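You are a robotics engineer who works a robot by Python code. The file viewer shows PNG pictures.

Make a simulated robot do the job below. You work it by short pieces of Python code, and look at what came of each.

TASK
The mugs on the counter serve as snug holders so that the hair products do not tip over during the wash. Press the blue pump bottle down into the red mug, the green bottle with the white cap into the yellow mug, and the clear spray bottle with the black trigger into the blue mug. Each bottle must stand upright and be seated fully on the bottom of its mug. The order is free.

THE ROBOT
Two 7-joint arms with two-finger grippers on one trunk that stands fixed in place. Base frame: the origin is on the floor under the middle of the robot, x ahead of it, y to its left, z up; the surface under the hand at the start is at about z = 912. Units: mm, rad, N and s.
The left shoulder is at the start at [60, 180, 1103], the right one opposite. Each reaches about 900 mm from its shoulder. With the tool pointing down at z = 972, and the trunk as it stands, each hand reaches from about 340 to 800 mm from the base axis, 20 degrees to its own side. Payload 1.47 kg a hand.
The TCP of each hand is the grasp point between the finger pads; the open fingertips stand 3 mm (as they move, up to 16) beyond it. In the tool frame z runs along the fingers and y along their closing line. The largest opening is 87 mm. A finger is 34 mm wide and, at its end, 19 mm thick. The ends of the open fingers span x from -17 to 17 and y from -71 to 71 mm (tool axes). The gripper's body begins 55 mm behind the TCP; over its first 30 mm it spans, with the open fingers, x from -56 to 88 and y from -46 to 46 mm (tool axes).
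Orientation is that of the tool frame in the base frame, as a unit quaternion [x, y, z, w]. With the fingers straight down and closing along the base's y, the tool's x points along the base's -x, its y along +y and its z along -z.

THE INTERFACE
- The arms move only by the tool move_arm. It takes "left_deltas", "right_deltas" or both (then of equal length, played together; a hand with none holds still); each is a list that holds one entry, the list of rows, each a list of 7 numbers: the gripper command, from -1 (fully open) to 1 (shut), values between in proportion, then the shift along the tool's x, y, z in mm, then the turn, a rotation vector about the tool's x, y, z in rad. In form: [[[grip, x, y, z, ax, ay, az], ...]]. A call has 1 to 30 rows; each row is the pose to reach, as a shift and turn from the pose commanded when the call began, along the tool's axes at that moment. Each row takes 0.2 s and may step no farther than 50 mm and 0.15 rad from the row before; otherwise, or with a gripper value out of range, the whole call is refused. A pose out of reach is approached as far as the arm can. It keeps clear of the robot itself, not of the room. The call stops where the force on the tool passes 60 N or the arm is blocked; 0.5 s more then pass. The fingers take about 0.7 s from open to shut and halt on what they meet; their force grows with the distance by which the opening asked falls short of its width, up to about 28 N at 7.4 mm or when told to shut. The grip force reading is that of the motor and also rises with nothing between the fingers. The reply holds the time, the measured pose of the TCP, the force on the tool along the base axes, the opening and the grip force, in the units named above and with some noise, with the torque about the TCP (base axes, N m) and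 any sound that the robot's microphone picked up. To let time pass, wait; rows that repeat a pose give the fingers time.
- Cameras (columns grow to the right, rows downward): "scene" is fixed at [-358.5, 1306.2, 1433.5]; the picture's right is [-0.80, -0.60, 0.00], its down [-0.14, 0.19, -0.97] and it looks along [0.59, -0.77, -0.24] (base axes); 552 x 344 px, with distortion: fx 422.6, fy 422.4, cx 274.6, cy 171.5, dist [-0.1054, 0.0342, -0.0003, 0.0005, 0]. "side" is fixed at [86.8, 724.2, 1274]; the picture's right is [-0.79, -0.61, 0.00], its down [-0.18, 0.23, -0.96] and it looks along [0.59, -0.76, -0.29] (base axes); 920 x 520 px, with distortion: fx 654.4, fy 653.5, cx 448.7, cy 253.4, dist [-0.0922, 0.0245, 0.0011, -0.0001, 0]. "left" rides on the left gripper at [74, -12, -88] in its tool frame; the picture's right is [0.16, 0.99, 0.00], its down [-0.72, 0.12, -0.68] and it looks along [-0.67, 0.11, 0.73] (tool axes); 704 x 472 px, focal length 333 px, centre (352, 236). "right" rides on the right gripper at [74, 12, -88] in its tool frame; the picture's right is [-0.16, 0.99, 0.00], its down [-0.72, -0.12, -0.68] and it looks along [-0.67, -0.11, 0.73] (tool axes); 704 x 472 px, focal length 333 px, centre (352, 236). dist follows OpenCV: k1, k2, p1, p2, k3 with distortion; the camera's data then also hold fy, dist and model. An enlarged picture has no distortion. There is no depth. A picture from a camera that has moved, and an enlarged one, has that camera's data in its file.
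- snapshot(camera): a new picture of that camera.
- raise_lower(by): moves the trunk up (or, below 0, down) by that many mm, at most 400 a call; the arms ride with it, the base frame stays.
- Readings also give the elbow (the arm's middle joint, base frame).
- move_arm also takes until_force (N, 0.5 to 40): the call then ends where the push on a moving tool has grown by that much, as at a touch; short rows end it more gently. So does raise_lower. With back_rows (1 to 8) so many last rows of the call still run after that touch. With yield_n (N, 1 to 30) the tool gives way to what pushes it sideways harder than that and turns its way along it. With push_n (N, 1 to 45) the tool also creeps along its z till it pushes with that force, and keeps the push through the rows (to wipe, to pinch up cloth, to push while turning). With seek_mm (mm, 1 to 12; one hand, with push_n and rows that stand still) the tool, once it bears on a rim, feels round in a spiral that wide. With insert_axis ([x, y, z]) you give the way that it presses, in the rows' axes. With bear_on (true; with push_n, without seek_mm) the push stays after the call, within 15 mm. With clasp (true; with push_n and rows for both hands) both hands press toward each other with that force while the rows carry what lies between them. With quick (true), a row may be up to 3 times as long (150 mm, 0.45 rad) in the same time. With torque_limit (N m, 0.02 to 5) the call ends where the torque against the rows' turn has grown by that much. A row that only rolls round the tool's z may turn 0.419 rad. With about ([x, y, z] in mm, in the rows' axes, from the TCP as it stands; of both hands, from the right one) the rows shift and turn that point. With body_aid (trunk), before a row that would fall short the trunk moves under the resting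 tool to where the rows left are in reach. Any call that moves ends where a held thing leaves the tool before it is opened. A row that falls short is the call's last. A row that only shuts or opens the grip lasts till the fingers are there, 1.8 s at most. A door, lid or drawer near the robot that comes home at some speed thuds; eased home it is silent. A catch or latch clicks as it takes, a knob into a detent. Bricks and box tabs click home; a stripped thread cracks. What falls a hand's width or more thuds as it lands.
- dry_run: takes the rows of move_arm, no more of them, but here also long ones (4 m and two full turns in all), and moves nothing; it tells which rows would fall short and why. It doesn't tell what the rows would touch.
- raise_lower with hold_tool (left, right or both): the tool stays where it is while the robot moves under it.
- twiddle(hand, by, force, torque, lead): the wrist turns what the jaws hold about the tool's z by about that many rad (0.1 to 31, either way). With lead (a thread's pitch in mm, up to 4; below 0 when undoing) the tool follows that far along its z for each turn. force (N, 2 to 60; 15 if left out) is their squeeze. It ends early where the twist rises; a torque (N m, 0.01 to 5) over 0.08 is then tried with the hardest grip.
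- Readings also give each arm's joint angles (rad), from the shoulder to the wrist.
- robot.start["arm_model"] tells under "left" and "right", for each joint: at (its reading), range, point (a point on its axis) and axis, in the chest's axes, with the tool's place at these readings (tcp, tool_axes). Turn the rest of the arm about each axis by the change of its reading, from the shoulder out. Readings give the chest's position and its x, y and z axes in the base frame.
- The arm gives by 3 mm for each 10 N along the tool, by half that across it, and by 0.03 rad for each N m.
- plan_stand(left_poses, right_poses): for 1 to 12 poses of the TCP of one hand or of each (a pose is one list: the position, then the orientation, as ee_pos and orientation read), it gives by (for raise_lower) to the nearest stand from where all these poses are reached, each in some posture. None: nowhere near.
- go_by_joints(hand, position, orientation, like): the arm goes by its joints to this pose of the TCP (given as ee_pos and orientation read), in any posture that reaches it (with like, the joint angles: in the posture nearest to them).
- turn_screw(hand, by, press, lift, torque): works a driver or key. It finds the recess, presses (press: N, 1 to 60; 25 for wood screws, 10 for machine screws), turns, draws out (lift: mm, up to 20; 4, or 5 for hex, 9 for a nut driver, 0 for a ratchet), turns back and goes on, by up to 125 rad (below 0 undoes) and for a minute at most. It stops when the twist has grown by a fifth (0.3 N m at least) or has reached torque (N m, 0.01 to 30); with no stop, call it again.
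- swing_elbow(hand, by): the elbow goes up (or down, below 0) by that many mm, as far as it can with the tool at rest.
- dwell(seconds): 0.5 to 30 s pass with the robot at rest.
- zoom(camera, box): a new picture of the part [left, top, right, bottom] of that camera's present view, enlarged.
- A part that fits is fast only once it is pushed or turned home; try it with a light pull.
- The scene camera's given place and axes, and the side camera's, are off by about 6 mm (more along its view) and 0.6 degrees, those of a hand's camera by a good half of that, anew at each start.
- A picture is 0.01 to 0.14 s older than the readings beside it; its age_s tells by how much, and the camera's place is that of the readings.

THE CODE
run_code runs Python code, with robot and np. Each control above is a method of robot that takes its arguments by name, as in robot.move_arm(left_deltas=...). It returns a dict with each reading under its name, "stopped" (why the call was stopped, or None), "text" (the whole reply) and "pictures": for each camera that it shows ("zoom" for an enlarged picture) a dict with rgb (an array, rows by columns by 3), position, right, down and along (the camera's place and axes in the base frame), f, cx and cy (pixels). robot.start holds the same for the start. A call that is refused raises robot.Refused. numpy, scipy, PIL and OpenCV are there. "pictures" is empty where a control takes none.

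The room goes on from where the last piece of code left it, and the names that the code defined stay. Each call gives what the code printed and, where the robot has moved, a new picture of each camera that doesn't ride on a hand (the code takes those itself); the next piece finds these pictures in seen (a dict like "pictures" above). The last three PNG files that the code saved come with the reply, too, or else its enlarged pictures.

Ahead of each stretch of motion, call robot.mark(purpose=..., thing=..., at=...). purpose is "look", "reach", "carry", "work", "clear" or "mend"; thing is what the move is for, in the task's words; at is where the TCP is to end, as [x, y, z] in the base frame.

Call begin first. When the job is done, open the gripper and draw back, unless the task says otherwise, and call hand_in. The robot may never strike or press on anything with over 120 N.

Request:
begin()

```text
The code runs in /workdir/runs/start0.
time: 0.0
left_ee_pos: [597.2, 161.0, 1142.0]
left_orientation: [-0.001, 1.0, 0.0, 0.0]
left_ft_force: [-1.1, -0.6, -0.3]
left_ft_torque: [-0.04, 0.01, -0.02]
left_width: 87.0
left_gripper_force: 0.1
left_joint angles: [-0.257, 0.536, -0.119, 1.396, -0.298, 1.281, 0.25]
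left_elbow: [271.4, 231.6, 1394.2]
right_ee_pos: [432.8, -171.9, 1246.1]
right_orientation: [0.0, 1.0, 0.001, 0.0]
right_ft_force: [-0.1, -0.6, -0.8]
right_ft_torque: [0.01, -0.02, 0.01]
right_width: 86.8
right_gripper_force: 0.0
right_joint angles: [-0.216, 0.054, 0.105, 1.773, -0.34, 1.438, 0.389]
right_elbow: [114.1, -288.5, 1448.0]
trunk travel left (down, up): [-102.0, 128.0]
chest position: [29.7, -0.7, 1102.3]
chest axes: [[1.0, 0.0, 0.0], [0.0, 1.0, 0.0], [0.0, 0.0, 1.0]]
at 0 s; pictures: scene, side
```

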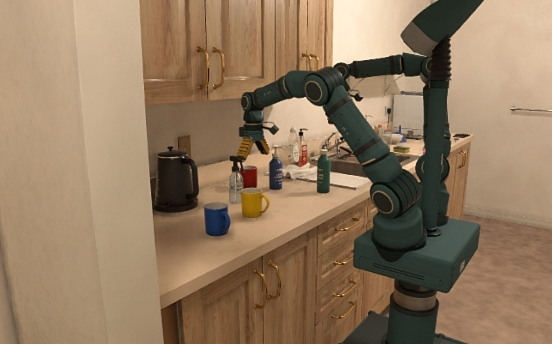

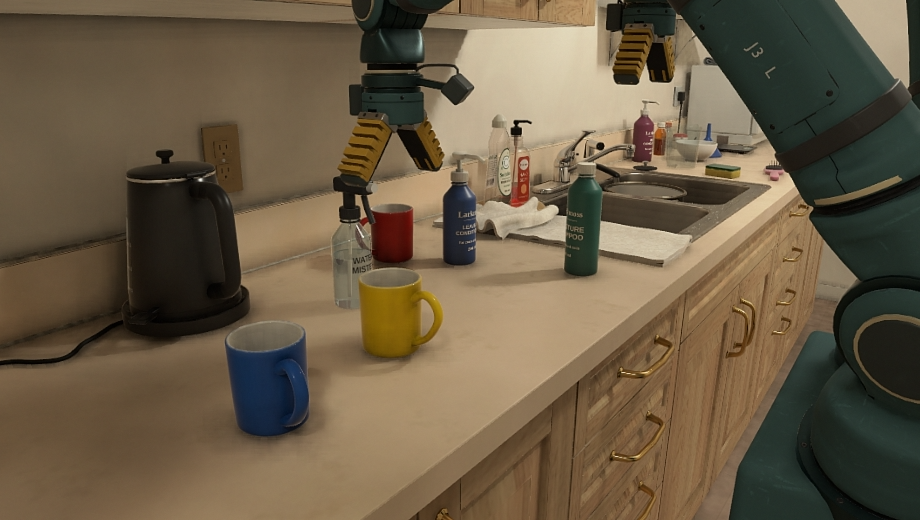

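```python
from PIL import Image
import cv2, json
print(robot.start.keys())
print(robot.start['arm_model'])
def save(p,name,scale=1):
    im=Image.fromarray(p['rgb'])
    if scale!=1: im=im.resize((int(im.width*scale),int(im.height*scale)),Image.LANCZOS)
    im.save(name)
P={}
for c in ['left','right']:
    r=robot.snapshot(camera=c)
    print(r['pictures'].keys())
    p=r['pictures'][c];P[c+'0']=p
    print({k:v for k,v in p.items() if k!='rgb'})
    save(p,c+'0.png',1.5)
for c in ['scene','side']:
    p=robot.start['pictures'][c];P[c+'0']=p
    print({k:v for k,v in p.items() if k!='rgb'})
```

```text
dict_keys(['stopped', 'text', 'time', 'left_ee_pos', 'left_orientation', 'left_ft_force', 'left_ft_torque', 'left_width', 'left_gripper_force', 'left_joint angles', 'left_elbow', 'right_ee_pos', 'right_orientation', 'right_ft_force', 'right_ft_torque', 'right_width', 'right_gripper_force', 'right_joint angles', 'right_elbow', 'trunk travel left (down, up)', 'chest position', 'chest axes', 'pictures', 'arm_model'])
{'left': {'at': [-0.25674, 0.53494, -0.11798, 1.39626, -0.29845, 1.2809, 0.24906], 'range': [[-2.25147, 2.25147], [-1.46608, 2.05949], [-2.56563, 2.56563], [0.03491, 2.56563], [-2.86234, 2.86234], [-2.00713, 2.00713], [-3.00197, 3.00197]], 'point': [[30.0, 122.9, -155.6], [30.0, 179.7, 0.0], [83.9, 198.6, 93.1], [241.6, 232.7, 293.8], [354.1, 215.4, 297.5], [566.4, 161.4, 232.2], [566.4, 161.4, 162.2]], 'axis': [[0.0, 0.3429, 0.9394], [0.2539, 0.9086, -0.3317], [-0.4931, -0.1734, -0.8525], [0.1543, 0.947, -0.2818], [-0.9288, 0.2363, 0.2856], [0.2465, 0.9691, 0.0], [-0.0002, 0.0001, 1.0]], 'slides': [False, False, False, False, False, False, False], 'tcp': [566.4, 161.4, 39.8], 'tool_axes': [[-1.0, 0.0, -0.0002], [0.0, 1.0, -0.0001], [0.0002, -0.0001, -1.0]]}, 'right':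 {'at': [-0.21694, 0.05393, 0.10559, 1.77378, -0.33999, 1.43745, 0.38938], 'range': [[-2.25147, 2.25147], [-1.46608, 2.05949], [-2.56563, 2.56563], [0.03491, 2.56563], [-2.86234, 2.86234], [-2.00713, 2.00713], [-3.00197, 3.00197]], 'point': [[30.0, -122.9, -155.6], [30.0, -179.7, 0.0], [35.7, -215.9, 102.9], [84.7, -288.5, 345.1], [192.4, -257.9, 365.9], [401.9, -171.9, 335.5], [401.9, -171.9, 265.5]], 'axis': [[0.0, 0.3429, -0.9394], [-0.2152, 0.9174, 0.3349], [0.0526, -0.3315, 0.942], [-0.3168, 0.889, 0.3306], [0.917, 0.3761, -0.1329], [-0.3795, 0.9252, 0.0], [0.0, 0.0, -1.0]], 'slides': [False, False, False, False, False, False, False], 'tcp': [401.9, -171.9, 143.1], 'tool_axes': [[-1.0, 0.0001, 0.0], [0.0001, 1.0, 0.0], [0.0, 0.0, -1.0]]}}
dict_keys(['left'])
{'position': array([ 521.6,  149.9, 1230. ]), 'right': array([-0.159 ,  0.9872,  0.0012]), 'down': array([0.7232, 0.1156, 0.6809]), 'along': array([ 0.672 ,  0.1091, -0.7324]), 'f': 333.2, 'cx': 352.0, 'cy': 236.0, 'age_s': 0.097}
dict_keys(['right'])
{'position': array([ 358.1, -160.9, 1331.4]), 'right': array([0.1591, 0.9872, 0.0018]), 'down': array([ 0.7246, -0.1181,  0.679 ]), 'along': array([ 0.6706, -0.1067, -0.7341]), 'f': 333.2, 'cx': 352.0, 'cy': 236.0, 'age_s': 0.078}
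{'position': array([-358.5, 1306.2, 1433.5]), 'right': array([-0.7966, -0.6045,  0.    ]), 'down': array([-0.1423,  0.1875, -0.9719]), 'along': array([ 0.5875, -0.7742, -0.2354]), 'f': 422.6, 'cx': 274.6, 'cy': 171.5, 'fy': 422.4, 'dist': array([-0.1054,  0.0342, -0.0003,  0.0005,  0.    ]), 'model': 'radial', 'age_s': 0.089}
{'position': array([  86.8,  724.2, 1274. ]), 'right': array([-0.7914, -0.6114,  0.    ]), 'down': array([-0.176 ,  0.2278, -0.9577]), 'along': array([ 0.5855, -0.7579, -0.2879]), 'f': 654.4, 'cx': 448.7, 'cy': 253.4, 'fy': 653.5, 'dist': array([-0.0922,  0.0245,  0.0011, -0.0001,  0.    ]), 'model': 'radial', 'age_s': 0.08}
at 0 s; pictures: left0.png, right0.png
```

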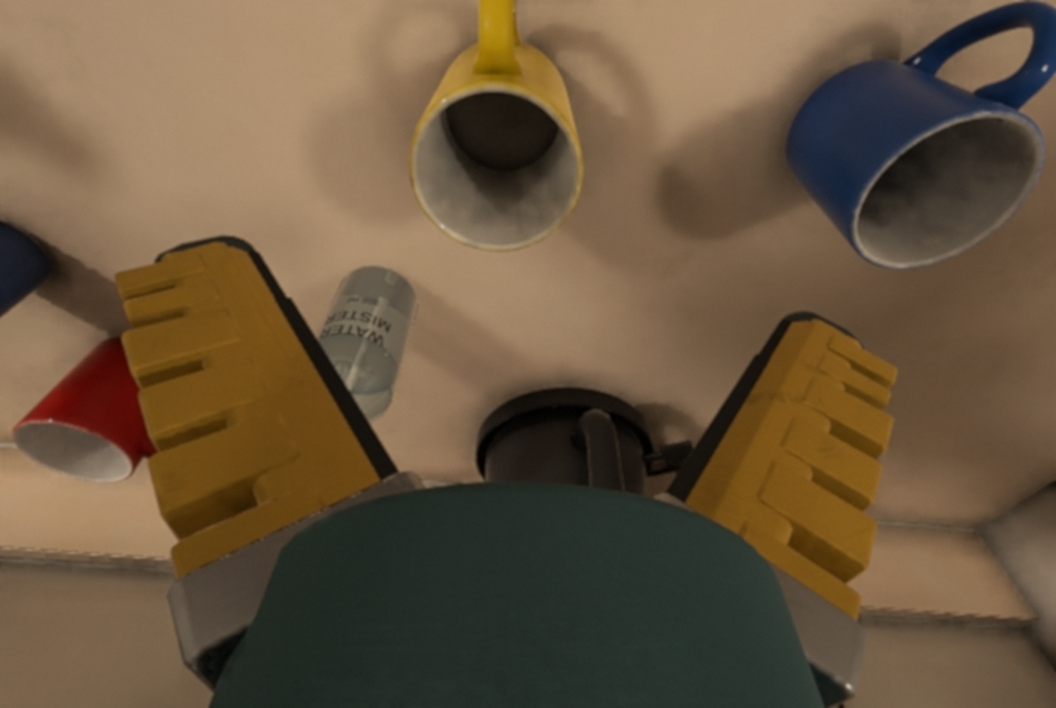

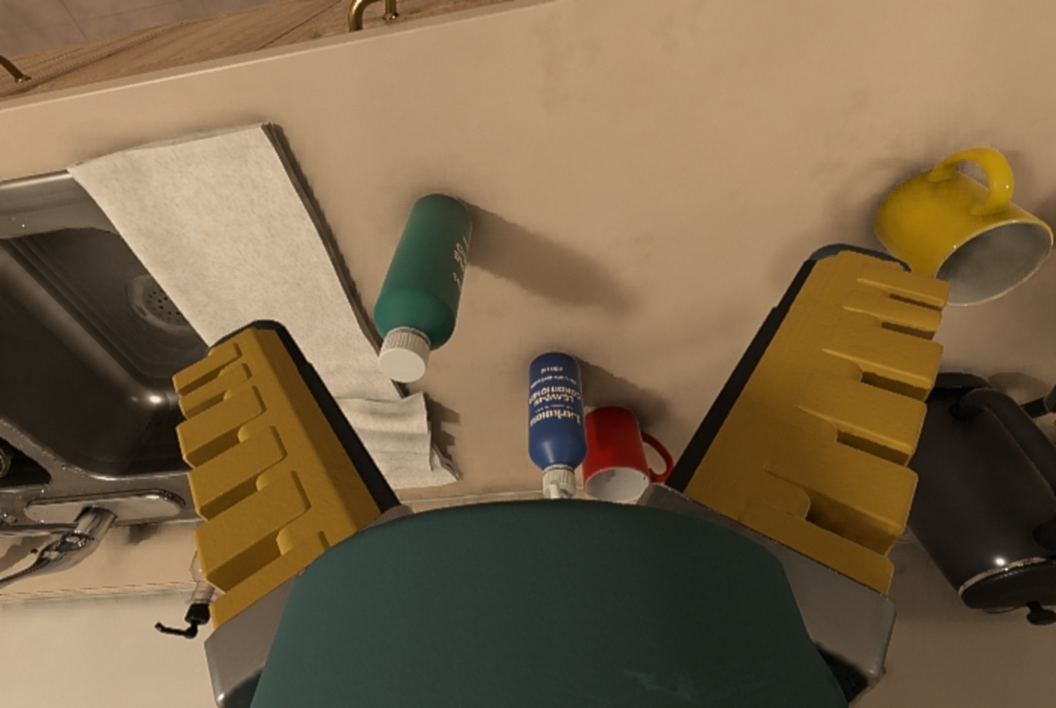

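```python
def zoom(cam,box,name):
    r=robot.zoom(camera=cam,box=box)
    p=r['pictures']['zoom'];P[name]=p
    print(name,p['rgb'].shape,{k:v for k,v in p.items() if k!='rgb'})
    save(p,name+'.png');return p
zoom('side',[310,160,460,370],'sA')
zoom('side',[420,135,620,290],'sB')
zoom('side',[200,300,340,450],'sC')
```

```text
sA (518, 920, 3) {'position': array([  86.8,  724.2, 1274. ]), 'right': array([-0.7914, -0.6114,  0.    ]), 'down': array([-0.176 ,  0.2278, -0.9577]), 'along': array([ 0.5855, -0.7579, -0.2879]), 'f': 1600.3, 'cx': 616.7, 'cy': 230.1, 'age_s': 0.08}
sB (518, 920, 3) {'position': array([  86.8,  724.2, 1274. ]), 'right': array([-0.7914, -0.6114,  0.    ]), 'down': array([-0.176 ,  0.2278, -0.9577]), 'along': array([ 0.5855, -0.7579, -0.2879]), 'f': 2161.4, 'cx': 221.7, 'cy': 395.8, 'age_s': 0.08}
sC (518, 920, 3) {'position': array([  86.8,  724.2, 1274. ]), 'right': array([-0.7914, -0.6114,  0.    ]), 'down': array([-0.176 ,  0.2278, -0.9577]), 'along': array([ 0.5855, -0.7579, -0.2879]), 'f': 2199.5, 'cx': 1069.7, 'cy': -157.4, 'age_s': 0.08}
at 0 s; pictures: sA.png, sB.png, sC.png
```

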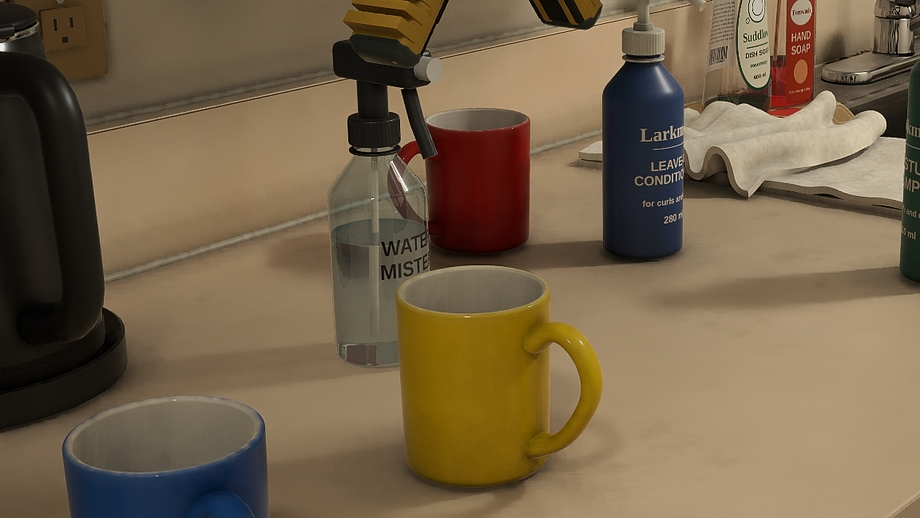

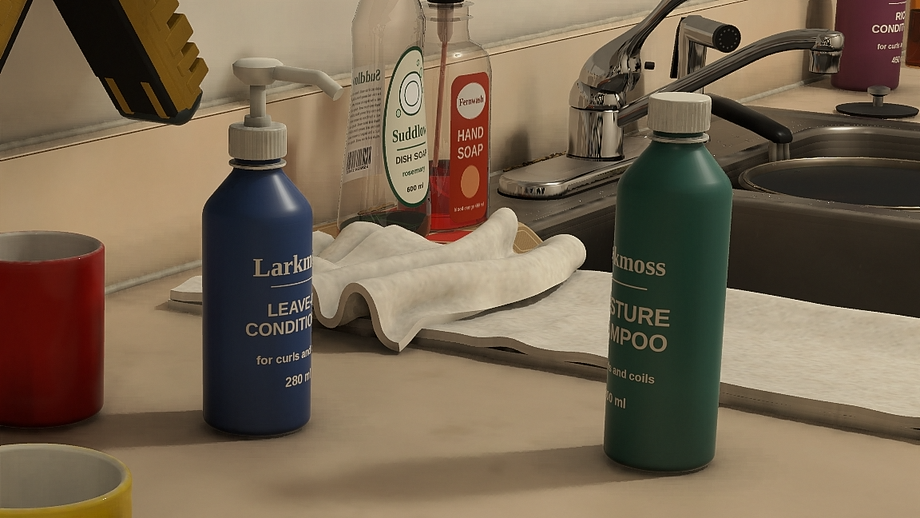

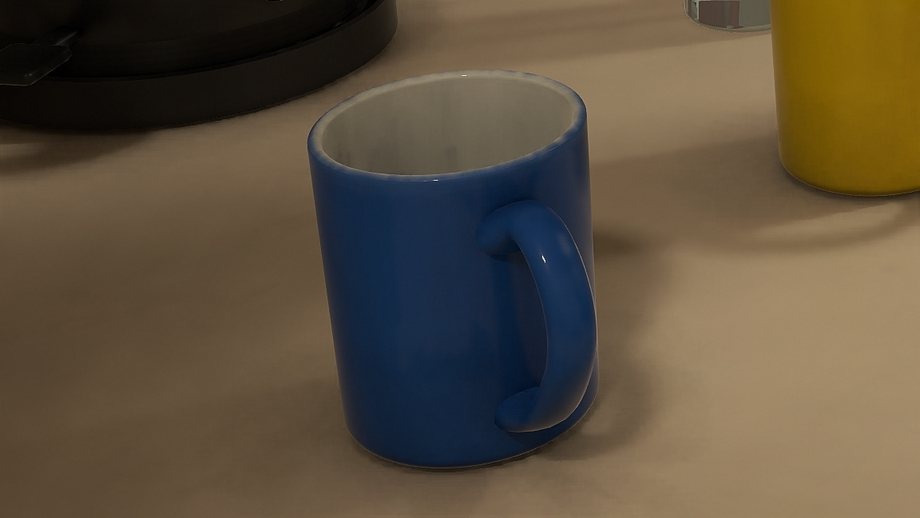

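```python
zoom('scene',[190,140,345,240],'cA')
zoom('left',[230,0,440,200],'lA')
zoom('left',[500,0,704,200],'lB')
```

```text
cA (347, 552, 3) {'position': array([-358.5, 1306.2, 1433.5]), 'right': array([-0.7966, -0.6045,  0.    ]), 'down': array([-0.1423,  0.1875, -0.9719]), 'along': array([ 0.5875, -0.7742, -0.2354]), 'f': 1454.2, 'cx': 300.7, 'cy': 109.0, 'age_s': 0.089}
lA (472, 704, 3) {'position': array([ 521.6,  149.9, 1230. ]), 'right': array([-0.159 ,  0.9872,  0.0012]), 'down': array([0.7232, 0.1156, 0.6809]), 'along': array([ 0.672 ,  0.1091, -0.7324]), 'f': 786.3, 'cx': 392.1, 'cy': 557.0, 'age_s': 0.097}
lB (472, 704, 3) {'position': array([ 521.6,  149.9, 1230. ]), 'right': array([-0.159 ,  0.9872,  0.0012]), 'down': array([0.7232, 0.1156, 0.6809]), 'along': array([ 0.672 ,  0.1091, -0.7324]), 'f': 786.3, 'cx': -126.7, 'cy': 557.0, 'age_s': 0.097}
at 0 s; pictures: cA.png, lA.png, lB.png
```

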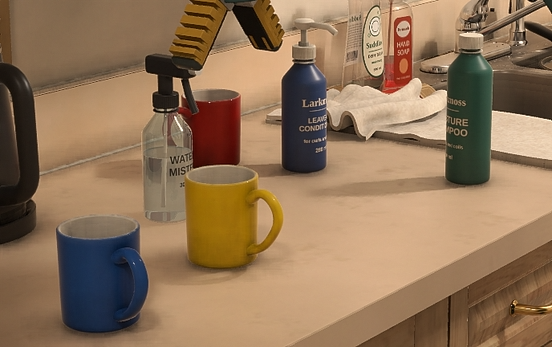

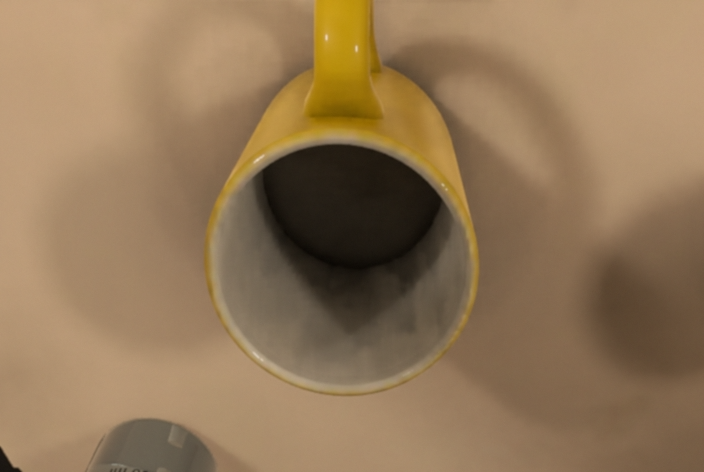

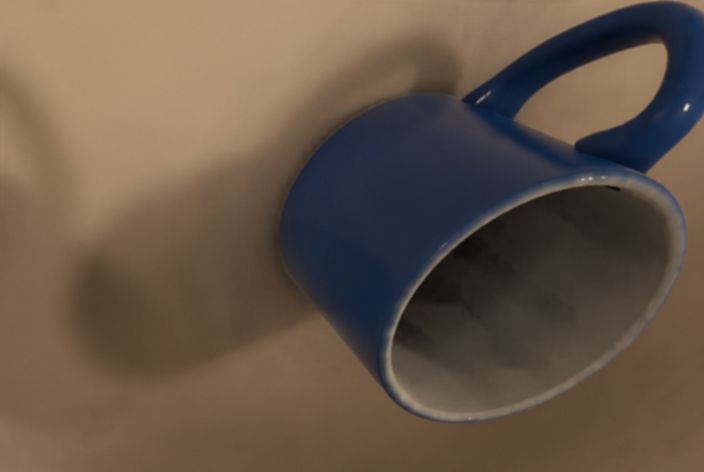

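```python
zoom('right',[230,115,470,345],'rA')
zoom('right',[560,80,704,220],'rB')
zoom('side',[315,165,425,315],'sD')
```

```text
rA (472, 704, 3) {'position': array([ 358.1, -160.9, 1331.4]), 'right': array([0.1591, 0.9872, 0.0018]), 'down': array([ 0.7246, -0.1181,  0.679 ]), 'along': array([ 0.6706, -0.1067, -0.7341]), 'f': 683.7, 'cx': 356.1, 'cy': 248.3, 'age_s': 0.078}
rB (472, 704, 3) {'position': array([ 358.1, -160.9, 1331.4]), 'right': array([0.1591, 0.9872, 0.0018]), 'down': array([ 0.7246, -0.1181,  0.679 ]), 'along': array([ 0.6706, -0.1067, -0.7341]), 'f': 1123.2, 'cx': -482.7, 'cy': 525.9, 'age_s': 0.078}
sD (518, 920, 3) {'position': array([  86.8,  724.2, 1274. ]), 'right': array([-0.7914, -0.6114,  0.    ]), 'down': array([-0.176 ,  0.2278, -0.9577]), 'along': array([ 0.5855, -0.7579, -0.2879]), 'f': 2242.8, 'cx': 730.9, 'cy': 305.1, 'age_s': 0.08}
at 0 s; pictures: rA.png, rB.png, sD.png
```

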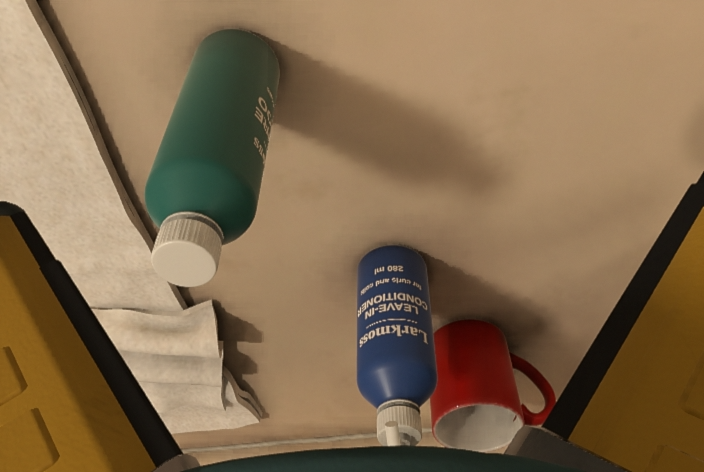

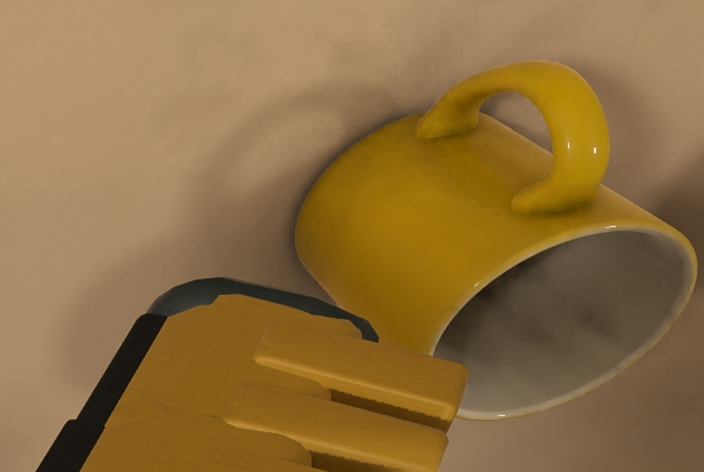

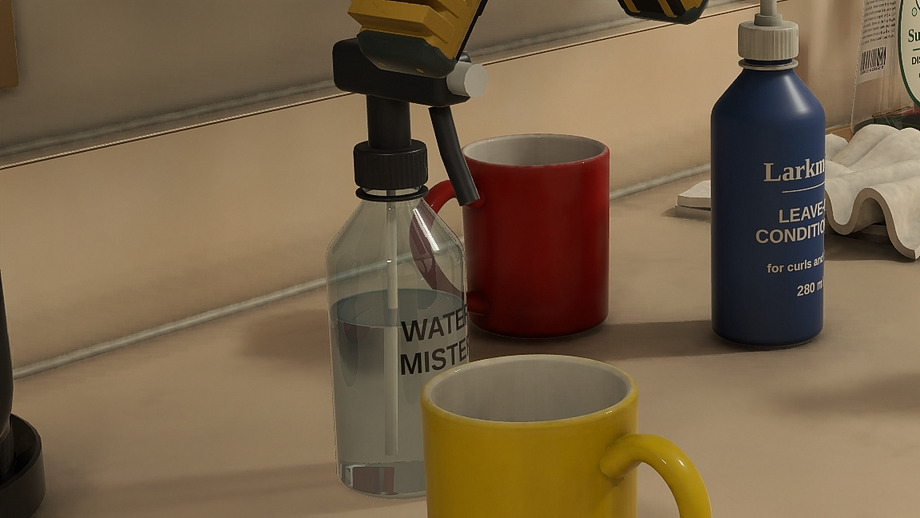

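```python
from scipy.optimize import least_squares
from scipy.spatial.transform import Rotation as Rot
def ray(p,u,v):
    d=np.array(p['right'])*(u-p['cx'])/p['f']+np.array(p['down'])*(v-p['cy'])/p.get('fy',p['f'])+np.array(p['along'])
    return np.array(p['position'],float),d/np.linalg.norm(d)
def atz(p,u,v,z):
    o,d=ray(p,u,v);return o+d*(z-o[2])/d[2]
def proj(p,X):
    X=np.atleast_2d(X)-p['position'];z=X@p['along']
    x=X@p['right']/z;y=X@p['down']/z
    if 'dist' in p:
        k1,k2,p1,p2,k3=p['dist'];r2=x*x+y*y;s=1+k1*r2+k2*r2*r2
        x,y=x*s+2*p1*x*y+p2*(r2+2*x*x),y*s+p1*(r2+2*y*y)+2*p2*x*y
    return np.c_[p['cx']+p['f']*x,p['cy']+p.get('fy',p['f'])*y]
def tri(obs):
    A=np.zeros((3,3));b=np.zeros(3)
    for n,u,v in obs:
        o,d=ray(P[n],u,v);M=np.eye(3)-np.outer(d,d);A+=M;b+=M@o
    X=np.linalg.solve(A,b)
    res=[]
    for n,u,v in obs:
        o,d=ray(P[n],u,v);res.append(round(np.linalg.norm(np.cross(X-o,d)),1))
    return X.round(1),res
print('green cap',tri([('sB',680,98),('rA',183,263),('cA',471,35)]))
print('yellow rim',tri([('sA',474,290),('lA',343,258),('cA',221,176),('rB',562,320)]))
print('blue rim',tri([('sC',448,124),('lB',535,298),('cA',97,226)]))
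print('red rim',tri([('sD',536,151),('rA',478,427),('cA',216,96),('left0',74/1.5,448/1.5)]))
print('blue collar',tri([('sB',258,125),('rA',399,432),('cA',304,46)]))
print('spray collar',tri([('sD',390,146),('cA',165,94)]))
for n,u,v in [('sB',258,422),('sB',659,457),('sD',393,480),('sA',476,462),('sC',472,412),('sD',538,320),('rA',392,268),('rA',237,65),('lA',155,460)]:
    print(n,atz(P[n],u,v,912).round(1))
```

```text
green cap (array([ 569.3, -277.5, 1096.5]), [np.float64(7.4), np.float64(0.7), np.float64(7.5)])
yellow rim (array([ 619. ,  154.9, 1001.9]), [np.float64(6.5), np.float64(5.5), np.float64(8.3), np.float64(3.4)])
blue rim (array([ 595.6,  366.4, 1002.4]), [np.float64(6.3), np.float64(2.5), np.float64(5.5)])
red rim (array([ 882.8, -138.8, 1000.6]), [np.float64(7.7), np.float64(2.0), np.float64(9.6), np.float64(1.4)])
blue collar (array([ 774.3, -196.6, 1070.9]), [np.float64(8.9), np.float64(1.6), np.float64(7.8)])
spray collar (array([ 790.6,   58.2, 1050.8]), [np.float64(7.8), np.float64(7.8)])
sB [ 775.8 -200.9  912. ]
sB [ 569.9 -281.5  912. ]
sD [776.7  77.2 912. ]
sA [620.9 154.8 912. ]
sC [596.9 364.3 912. ]
sD [ 889.4 -141.6  912. ]
rA [ 768.9 -195.1  912. ]
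rA [ 563.4 -273.9  912. ]
lA [767.2  70.9 912. ]
at 0 s; pictures: none, as the robot has not moved
```

```python
zoom('scene',[135,20,365,164],'cB')
zoom('side',[330,0,650,180],'sE')
zoom('side',[0,0,400,225],'sF')
# counter front edge from right camera
for u,v in [(0,112),(280,55),(560,0)]:
    print(atz(P['right0'],u/1.5,v/1.5,912).round(0))
for u,v in [(0,380),(700,170)]:
    print('back',atz(P['sD'],u,v,912).round(0))
```

```text
cB (347, 552, 3) {'position': array([-358.5, 1306.2, 1433.5]), 'right': array([-0.7966, -0.6045,  0.    ]), 'down': array([-0.1423,  0.1875, -0.9719]), 'along': array([ 0.5875, -0.7742, -0.2354]), 'f': 990.6, 'cx': 335.9, 'cy': 364.1, 'age_s': 0.089}
sE (518, 920, 3) {'position': array([  86.8,  724.2, 1274. ]), 'right': array([-0.7914, -0.6114,  0.    ]), 'down': array([-0.176 ,  0.2278, -0.9577]), 'along': array([ 0.5855, -0.7579, -0.2879]), 'f': 1818.3, 'cx': 341.4, 'cy': 722.1, 'age_s': 0.08}
sF (518, 920, 3) {'position': array([  86.8,  724.2, 1274. ]), 'right': array([-0.7914, -0.6114,  0.    ]), 'down': array([-0.176 ,  0.2278, -0.9577]), 'along': array([ 0.5855, -0.7579, -0.2879]), 'f': 1410.7, 'cx': 1023.0, 'cy': 578.7, 'age_s': 0.08}
[ 418. -591.  912.]
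[ 416. -354.  912.]
[ 416. -147.  912.]
back [1035.  101.  912.]
back [1041. -476.  912.]
at 0 s; pictures: cB.png, sE.png, sF.png
```

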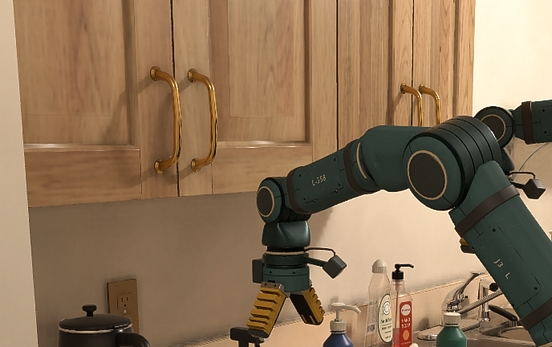

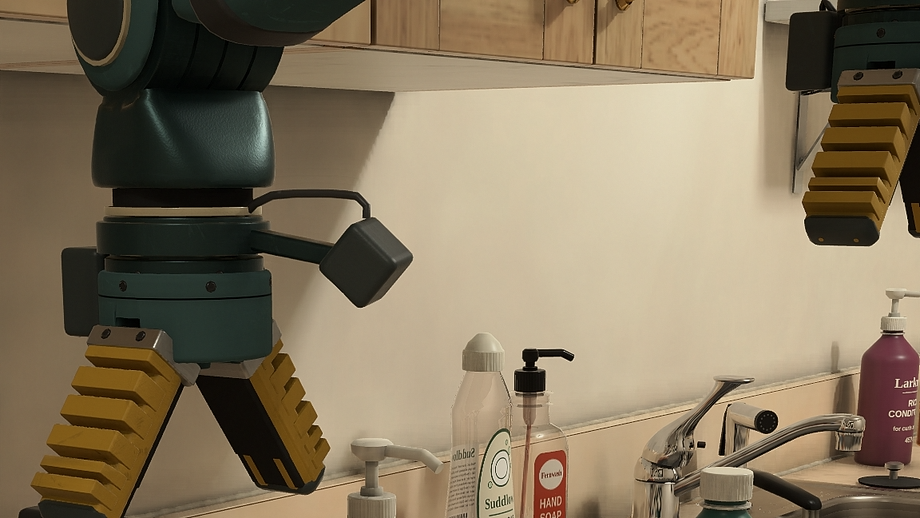

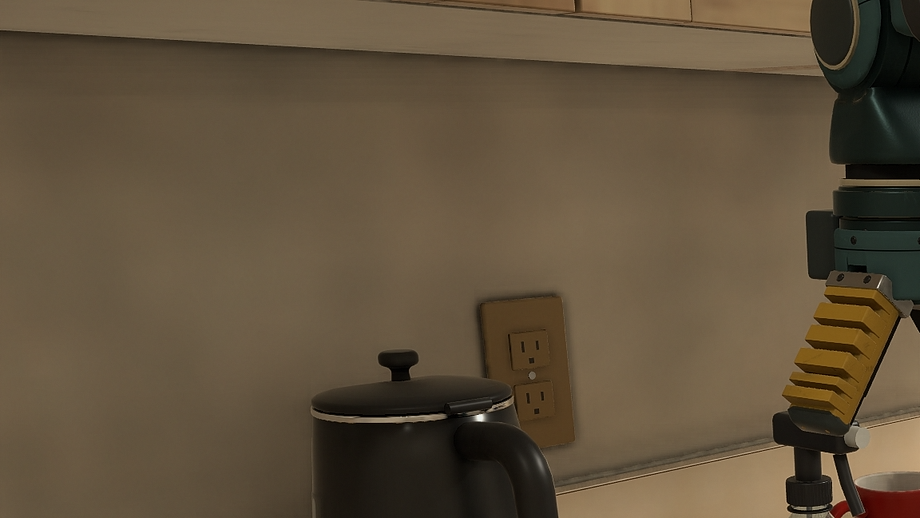

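```python
def atx(p,u,v,x):
    o,d=ray(p,u,v);return o+d*(x-o[0])/d[0]
for u,v in [(0,30),(400,54),(810,76)]:
    print(atx(P['sF'],u,v,1062).round(0))
print(tri([('sF',578,13),('cB',179,196)]), tri([('sE',373,45),('cB',338,182)]), tri([('sE',753,78),('cB',470,168)]))
for z in [1380,1390,1400]:
    print(z,atz(P['sF'],578,13,z).round(),atz(P['sE'],753,78,z).round(),atz(P['sE'],373,45,z).round())
print(tri([('sE',624,3),('cB',421,148)]))
print(atx(P['cB'],165,165,760),atx(P['cB'],178,150,725))
```

```text
[1062.  404. 1341.]
[1062.  166. 1341.]
[1062. -224. 1342.]
(array([ 695.7,  286.9, 1335.5]), [np.float64(4.3), np.float64(4.3)]) (array([ 676. ,  -63.9, 1337.5]), [np.float64(0.5), np.float64(0.5)]) (array([ 710.3, -574.5, 1342.6]), [np.float64(0.6), np.float64(0.6)])
1380 [1.085e+03 1.000e+00 1.380e+03] [ 1054. -1293.  1380.] [1070. -592. 1380.]
1390 [1180.  -68. 1390.] [ 1146. -1483.  1390.] [1162. -716. 1390.]
1400 [1274. -136. 1400.] [ 1237. -1673.  1400.] [1255. -840. 1400.]
(array([ 737.9, -425.7, 1385.9]), [np.float64(2.2), np.float64(2.2)])
[ 760.          255.8839958  1374.03940921] [ 725.          261.75762725 1396.65552602]
at 0 s; pictures: none, as the robot has not moved
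```

```python
OB={'ymug':[620,155,40.5,1002],'bmug':[596,365,41,1002],'rmug':[886,-140,40,1001],
    'green':[568,-279,29.5,1050],'blue':[774,-199,30.5,1025],'spray':[776,76,30,1015]}
def sidefit(n,pts,xy):
    # horizontal distance of rays to a vertical axis
    out=[]
    for u,v in pts:
        o,d=ray(P[n],u,v);h=d[:2]/np.linalg.norm(d[:2]);w=np.array(xy)-o[:2]
        t=w@h/np.linalg.norm(d[:2])
        out.append((round(float(h[0]*w[1]-h[1]*w[0]),1),round(float(o[2]+t*d[2]),1)))
    return out
print('blue',sidefit('sB',[(203,215),(313,215),(203,410),(311,410),(229,128),(287,128),(229,155),(287,155),(233,170),(282,170),(257,58),(233,70),(257,84)],OB['blue'][:2]))
print('green',sidefit('sB',[(617,188),(732,190),(604,445),(715,450),(649,98),(711,100),(648,126),(710,128),(652,141),(706,143)],OB['green'][:2]))
print('spray',sidefit('sD',[(327,255),(466,250),(336,460),(354,147),(427,147),(355,182),(427,180),(360,202),(367,100),(409,103),(333,45),(333,85),(471,203)],OB['spray'][:2]))
print('red',sidefit('sD',[(462,152),(609,152),(608,315)],OB['rmug'][:2]))
print('yel',sidefit('sA',[(397,292),(551,290),(403,440),(549,420)],OB['ymug'][:2]))
print('bmug',sidefit('sC',[(308,145),(587,112),(344,410),(598,380)],OB['bmug'][:2]))
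def circ(n,pts,z):
    X=np.array([atz(P[n],u,v,z)[:2] for u,v in pts])
    f=least_squares(lambda q:np.linalg.norm(X-q[:2],axis=1)-q[2],[*X.mean(0),35])
    return f.x.round(1),np.abs(f.fun).max().round(1)
print('y outer',circ('lA',[(205,260),(479,275),(345,395),(340,129)],1002))
print('y inner',circ('lA',[(219,260),(467,275),(345,383),(340,144)],1002))
print('y floor',circ('lA',[(263,180),(441,200),(355,267),(290,238),(415,243)],918))
print('b outer',circ('lB',[(380,360),(460,422),(687,240),(600,172),(430,255),(600,370)],1002))
print('b inner',circ('lB',[(392,355),(460,411),(671,240),(600,187),(440,263),(594,362)],1002))
im=P['lA']['rgb'].astype(float);im2=P['lB']['rgb'].astype(float)
Image.fromarray(np.vstack([(255*(im/255)**.5),(255*(im2/255)**.5)]).astype(np.uint8)).save('g.png')
```

```text
blue [(-30.7, 1030.5), (28.9, 1030.7), (-31.0, 919.9), (29.1, 920.2), (-16.7, 1077.9), (14.4, 1078.0), (-16.6, 1063.3), (14.5, 1063.4), (-14.5, 1055.2), (11.9, 1055.2), (-1.8, 1115.4), (-14.6, 1109.0), (-1.8, 1101.6)]
green [(-30.0, 1056.7), (27.5, 1058.0), (-29.6, 918.0), (28.0, 919.1), (-16.5, 1103.4), (14.2, 1103.4), (-16.2, 1089.1), (14.6, 1089.2), (-13.8, 1081.5), (13.1, 1081.5)]
spray [(-25.0, 1017.0), (34.5, 1016.8), (-25.8, 923.1), (-11.3, 1063.9), (19.5, 1062.9), (-11.6, 1048.6), (18.9, 1048.4), (-9.9, 1039.7), (-4.9, 1084.0), (12.7, 1082.1), (-17.8, 1107.9), (-18.7, 1090.9), (37.3, 1037.8)]
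red [(-39.4, 1008.1), (38.9, 1006.6), (36.9, 915.2)]
yel [(-38.2, 1009.4), (40.3, 1008.0), (-38.3, 927.5), (38.4, 935.7)]
bmug [(-38.6, 1008.1), (40.5, 1008.3), (-36.6, 921.1), (38.3, 918.4)]
y outer (array([621. , 151.3,  40.3]), np.float64(0.2))
y inner (array([620.5, 151.5,  36.3]), np.float64(0.3))
y floor (array([618.9, 151.3,  34. ]), np.float64(0.1))
b outer (array([597.4, 365. ,  40.7]), np.float64(0.6))
b inner (array([597.3, 364.9,  36.5]), np.float64(0.6))
at 0 s; pictures: g.png
```

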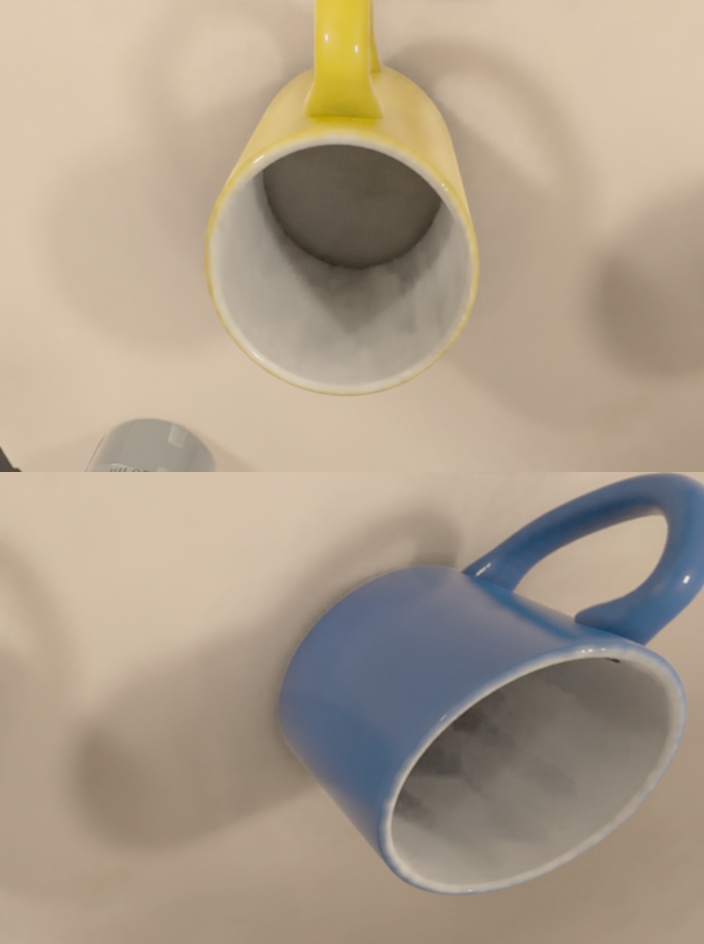

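```python
from scipy.ndimage import map_coordinates, gaussian_filter
def zq(cam,box,name):
    r=robot.zoom(camera=cam,box=[int(b) for b in box]);p=r['pictures']['zoom'];p['cam']=cam;P[name]=p
    for h in ['left','right']:
        p[h+'_pose']=(np.array(r[h+'_ee_pos']),Rot.from_quat(r[h+'_orientation'])) if h+'_ee_pos' in r else None
    return p
for n in P: P[n]['cam']={'s':'side','c':'scene','l':'left','r':'right'}[n[0]] if not n.startswith('scene') else 'scene'
SZ={'side':(920,520),'scene':(552,344),'left':(704,472),'right':(704,472)}
def zoom_on(cam,base,pts,name,m=6):
    uv=proj(base,np.array(pts));W,H=SZ[cam]
    box=[max(0,uv[:,0].min()-m),max(0,uv[:,1].min()-m),min(W,uv[:,0].max()+m),min(H,uv[:,1].max()+m)]
    return zq(cam,box,name)
def ring(x,y,r,z,n=24):
    t=np.linspace(0,2*np.pi,n,endpoint=False);return np.c_[x+r*np.cos(t),y+r*np.sin(t),np.full(n,z)]
for k,(x,y,r,z) in OB.items():
    top=1008 if 'mug' in k else 1118
    pts=np.vstack([ring(x,y,r,912),ring(x,y,r,top)])
    zoom_on('side',P['side0'],pts,'s_'+k);zoom_on('scene',P['scene0'],pts,'c_'+k,m=7)
zq('left',[190,165,320,290],'l_spray');zq('left',[0,135,130,330],'l_red')
print(P['l_red']['left_pose'])
Image.fromarray(np.vstack([np.hstack([P['c_'+k]['rgb'][:344] for k in ks]) for ks in (['ymug','bmug','rmug'],['green','blue','spray'])])).save('a.png')
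Image.fromarray(np.hstack([P['l_spray']['rgb'],P['l_red']['rgb']])).save('b.png')
```

```text
None
at 0 s; pictures: a.png, b.png
```

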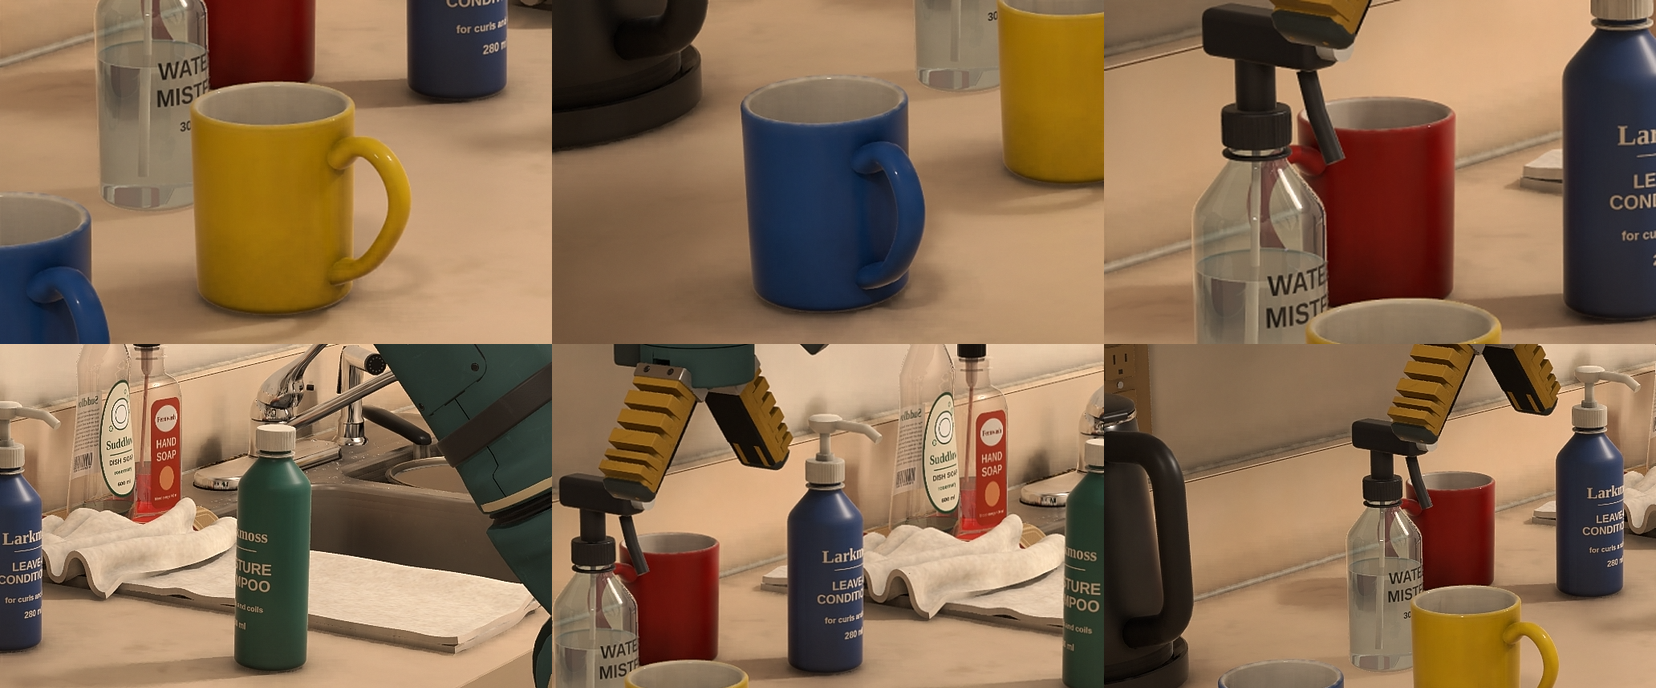

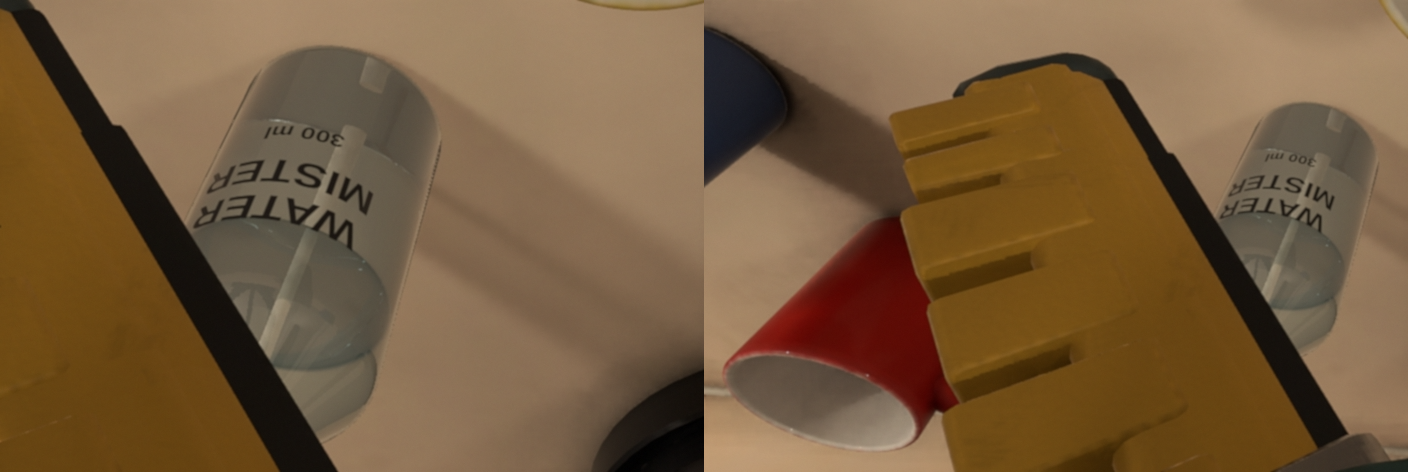

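```python
OBS=[] # (pic,obj,kind,u,v)
def add(n,o,k,pts,off=(0,0)):
    for u,v in pts: OBS.append([n,o,k,u-off[0],v-off[1]])
add('sB','blue','side',[(203,230),(313,225),(203,400),(311,400)])
add('sB','blue','base',[(257,436),(230,432),(285,433)])
add('sB','blue','cap',[(229,140),(287,140)])
add('sB','green','side',[(616,205),(731,205),(604,440),(715,440)])
add('sB','green','base',[(660,472),(630,466),(690,470)])
add('sB','green','cap',[(649,112),(711,114)])
add('sB','green','top',[(680,92)])
add('sD','spray','side',[(327,265),(466,260),(336,455)])
add('sD','spray','base',[(393,498),(360,493)])
add('sD','spray','cap',[(354,165),(427,165)])
add('sD','rmug','rim',[(462,152),(609,152),(536,134)])
add('sD','rmug','mside',[(609,200),(608,300)])
add('sD','rmug','base',[(540,338)])
add('sA','ymug','rim',[(397,292),(551,290),(474,265)])
add('sA','ymug','mside',[(402,420),(399,340),(549,400)])
add('sA','ymug','base',[(476,487)])
add('sC','bmug','rim',[(308,145),(587,112),(465,70),(380,86),(550,79)])
add('sC','bmug','mside',[(317,220),(338,370),(592,220)])
add('sC','bmug','base',[(440,467)])
add('lA','ymug','rim',[(205,260),(479,275),(345,395),(250,360),(440,357)])
add('lA','ymug','base',[(415,84),(290,81)])
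add('lB','bmug','rim',[(460,422),(687,240),(600,370),(400,405),(660,305)])
add('lB','bmug','base',[(279,235),(335,131),(420,94)])
add('l_spray','spray','side',[(240,105),(200,195),(435,165),(400,270)])
add('l_spray','spray','base',[(325,45),(400,70),(270,62)])
add('l_red','rmug','rim',[(723,375),(870,451),(790,432),(915,438)],off=(704,0))
add('l_red','rmug','mside',[(770,318),(830,261)],off=(704,0))
add('l_red','blue','base',[(789,100),(765,62),(730,36)],off=(704,0))
add('l_red','blue','side',[(720,174),(765,140)],off=(704,0))
add('rA','green','side',[(190,65),(153,165),(276,95),(260,185)])
add('rA','green','base',[(232,29),(205,39),(268,42)])
add('rA','green','top',[(186,287),(151,260),(217,268)])
add('rA','blue','side',[(358,280),(358,365),(429,275),(435,360)])
add('rA','blue','base',[(392,245)])
add('rA','blue','cap',[(377,420),(421,420)])
add('rA','rmug','rim',[(432,430),(524,420)])
add('rA','rmug','base',[(468,320)])
add('rA','rmug','mside',[(516,385)])
add('rB','ymug','rim',[(698,265),(500,419),(620,372),(670,322)])
add('rB','ymug','base',[(295,235),(345,150),(395,121)])
add('c_ymug','ymug','rim',[(192,103),(355,103),(273,82)])
add('c_ymug','ymug','base',[(275,312)])
add('c_ymug','ymug','mside',[(196,260),(353,230)])
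add('c_bmug','bmug','rim',[(742,104),(908,97),(826,76)],off=(552,0))
add('c_bmug','bmug','base',[(825,311)],off=(552,0))
add('c_rmug','rmug','rim',[(1455,113),(1380,97)],off=(1104,0))
add('c_rmug','rmug','mside',[(1453,250)],off=(1104,0))
add('c_rmug','spray','side',[(1193,240),(1196,330)],off=(1104,0))
add('c_rmug','spray','cap',[(1221,125),(1291,125)],off=(1104,0))
add('c_ymug','spray','base',[(155,209)])
add('c_green','green','side',[(238,495),(311,495),(235,650),(307,650)],off=(0,344))
add('c_green','green','base',[(271,671)],off=(0,344))
add('c_green','green','top',[(276,425)],off=(0,344))
add('c_blue','blue','side',[(788,530),(863,530),(789,650),(862,650)],off=(552,344))
add('c_blue','blue','base',[(825,672)],off=(552,344))
add('sE','lgrip','side',[(99,235),(98,290),(271,290)])
tt=np.linspace(0,2*np.pi,180,endpoint=False);CS=np.c_[np.cos(tt),np.sin(tt),0*tt]
def d_axis(o,d,xy):
    nh=np.linalg.norm(d[:2]);h=d[:2]/nh;w=np.array(xy)-o[:2];t=w@h/nh
    return abs(h[0]*w[1]-h[1]*w[0]),o[2]+t*d[2]
def d_circ(o,d,c,R):
    X=np.array(c)+R*CS-o;e=np.cross(X,d);D=(e*e).sum(1);i=D.argmin()
    best=1e9
    for j in (i-1,(i+1)%len(D)):
        a,b=e[i],e[j];s=np.clip(-a@(b-a)/((b-a)@(b-a)),0,1);best=min(best,np.linalg.norm(a+s*(b-a)))
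    Y=o+d*(c[2]-o[2])/d[2]
    return best*(1 if np.linalg.norm(Y[:2]-c[:2])>R else -1)
def resid(o,d,ob,q,kind,zt,mug):
    x,y,r,z=q
    if 'mug' in ob:
        r,z,tap,rb=mug
        if kind=='rim': return d_circ(o,d,np.array([x,y,z-2]),r-2)-2
        if kind=='mside':
            dd,zz=d_axis(o,d,(x,y));return dd-(r-tap*(z-zz)/95)
        if kind=='base': return d_circ(o,d,np.array([x,y,zt+4]),rb-4)-4
    if kind=='side': return d_axis(o,d,(x,y))[0]-r
    if kind=='cap': return d_axis(o,d,(x,y))[0]-15.4
    if kind=='base': return d_circ(o,d,np.array([x,y,zt+4]),r-4)-4
    if kind=='top': return d_circ(o,d,np.array([x,y,z-1]),14.4)-1
names=['ymug','bmug','rmug','green','blue','spray','lgrip'];cams=['side','scene','left','right']
OB['green'][3]=1103;OB['lgrip']=[597.2,161,37,1200]
x0=np.r_[np.ravel([OB[n] for n in names]),912,39.3,1007,1,38,np.zeros(24)]
def F(x):
    q=x[:28].reshape(7,4);zt=x[28];mug=x[29:33];c=x[33:].reshape(4,6);R=[Rot.from_rotvec(a[3:]/1000).as_matrix() for a in c]
    r=[]
    for n,ob,k,u,v in OBS:
        i=cams.index(P[n]['cam']);o,d=ray(P[n],u,v)
        r.append(resid(o+c[i,:3],R[i]@d,ob,q[names.index(ob)],k,zt,mug)/0.5)
    pr=[(c[:2,:3]/4).ravel(),(c[:2,3:]/7).ravel(),(c[2:,:3]/2).ravel(),(c[2:,3:]/4).ravel(),[(zt-912)/2],(q[6,:2]-[597.2,161])/.7,(x[:28]-x0[:28])/100]
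    return np.r_[r,np.concatenate(pr)]
f=least_squares(F,x0,loss='soft_l1',x_scale=1.0,diff_step=None)
x=f.x;sd=np.sqrt(np.diag(np.linalg.inv(f.jac.T@f.jac)))
for i,n in enumerate(names): print(n,x[4*i:4*i+4].round(1),sd[4*i:4*i+2].round(1))
print(x[28:33].round(1));print(x[33:].reshape(4,6).round(1))
res=f.fun[:len(OBS)]*.5;print(res.std(),[(OBS[i],res[i].round(1)) for i in np.where(abs(res)>1)[0]])
X0=x.copy()
```

```text
ymug [ 620.3  149.4   40.5 1002. ] [1.4 1.4]
bmug [ 597.4  358.9   41.  1002. ] [1.5 1.4]
rmug [ 884.3 -142.3   40.  1001. ] [2.  2.1]
green [ 565.6 -278.9   28.6 1102.3] [1.6 2. ]
blue [ 771.5 -199.5   29.7 1025. ] [1.8 2. ]
spray [ 771.7   69.6   29.6 1015. ] [1.7 1.6]
lgrip [ 597.3  161.1   34.5 1200. ] [0.7 0.7]
[ 911.5   39.8 1006.2    2.1   38. ]
[[-0.8 -3.1 -1.5  1.5 -0.3 -1.1]
 [-1.6 -4.8 -0.2 -4.9 -4.9 -0.9]
 [ 0.5  1.   0.3 -8.7 -0.4 -5.3]
 [-1.1 -0.5  0.7 -8.2 -1.8 -1.5]]
0.38685260250650083 [(['l_spray', 'spray', 'side', 400, 270], np.float64(-1.7)), (['rA', 'green', 'base', 268, 42], np.float64(1.2)), (['rA', 'blue', 'side', 435, 360], np.float64(-1.0))]
at 0 s; pictures: none, as the robot has not moved
```

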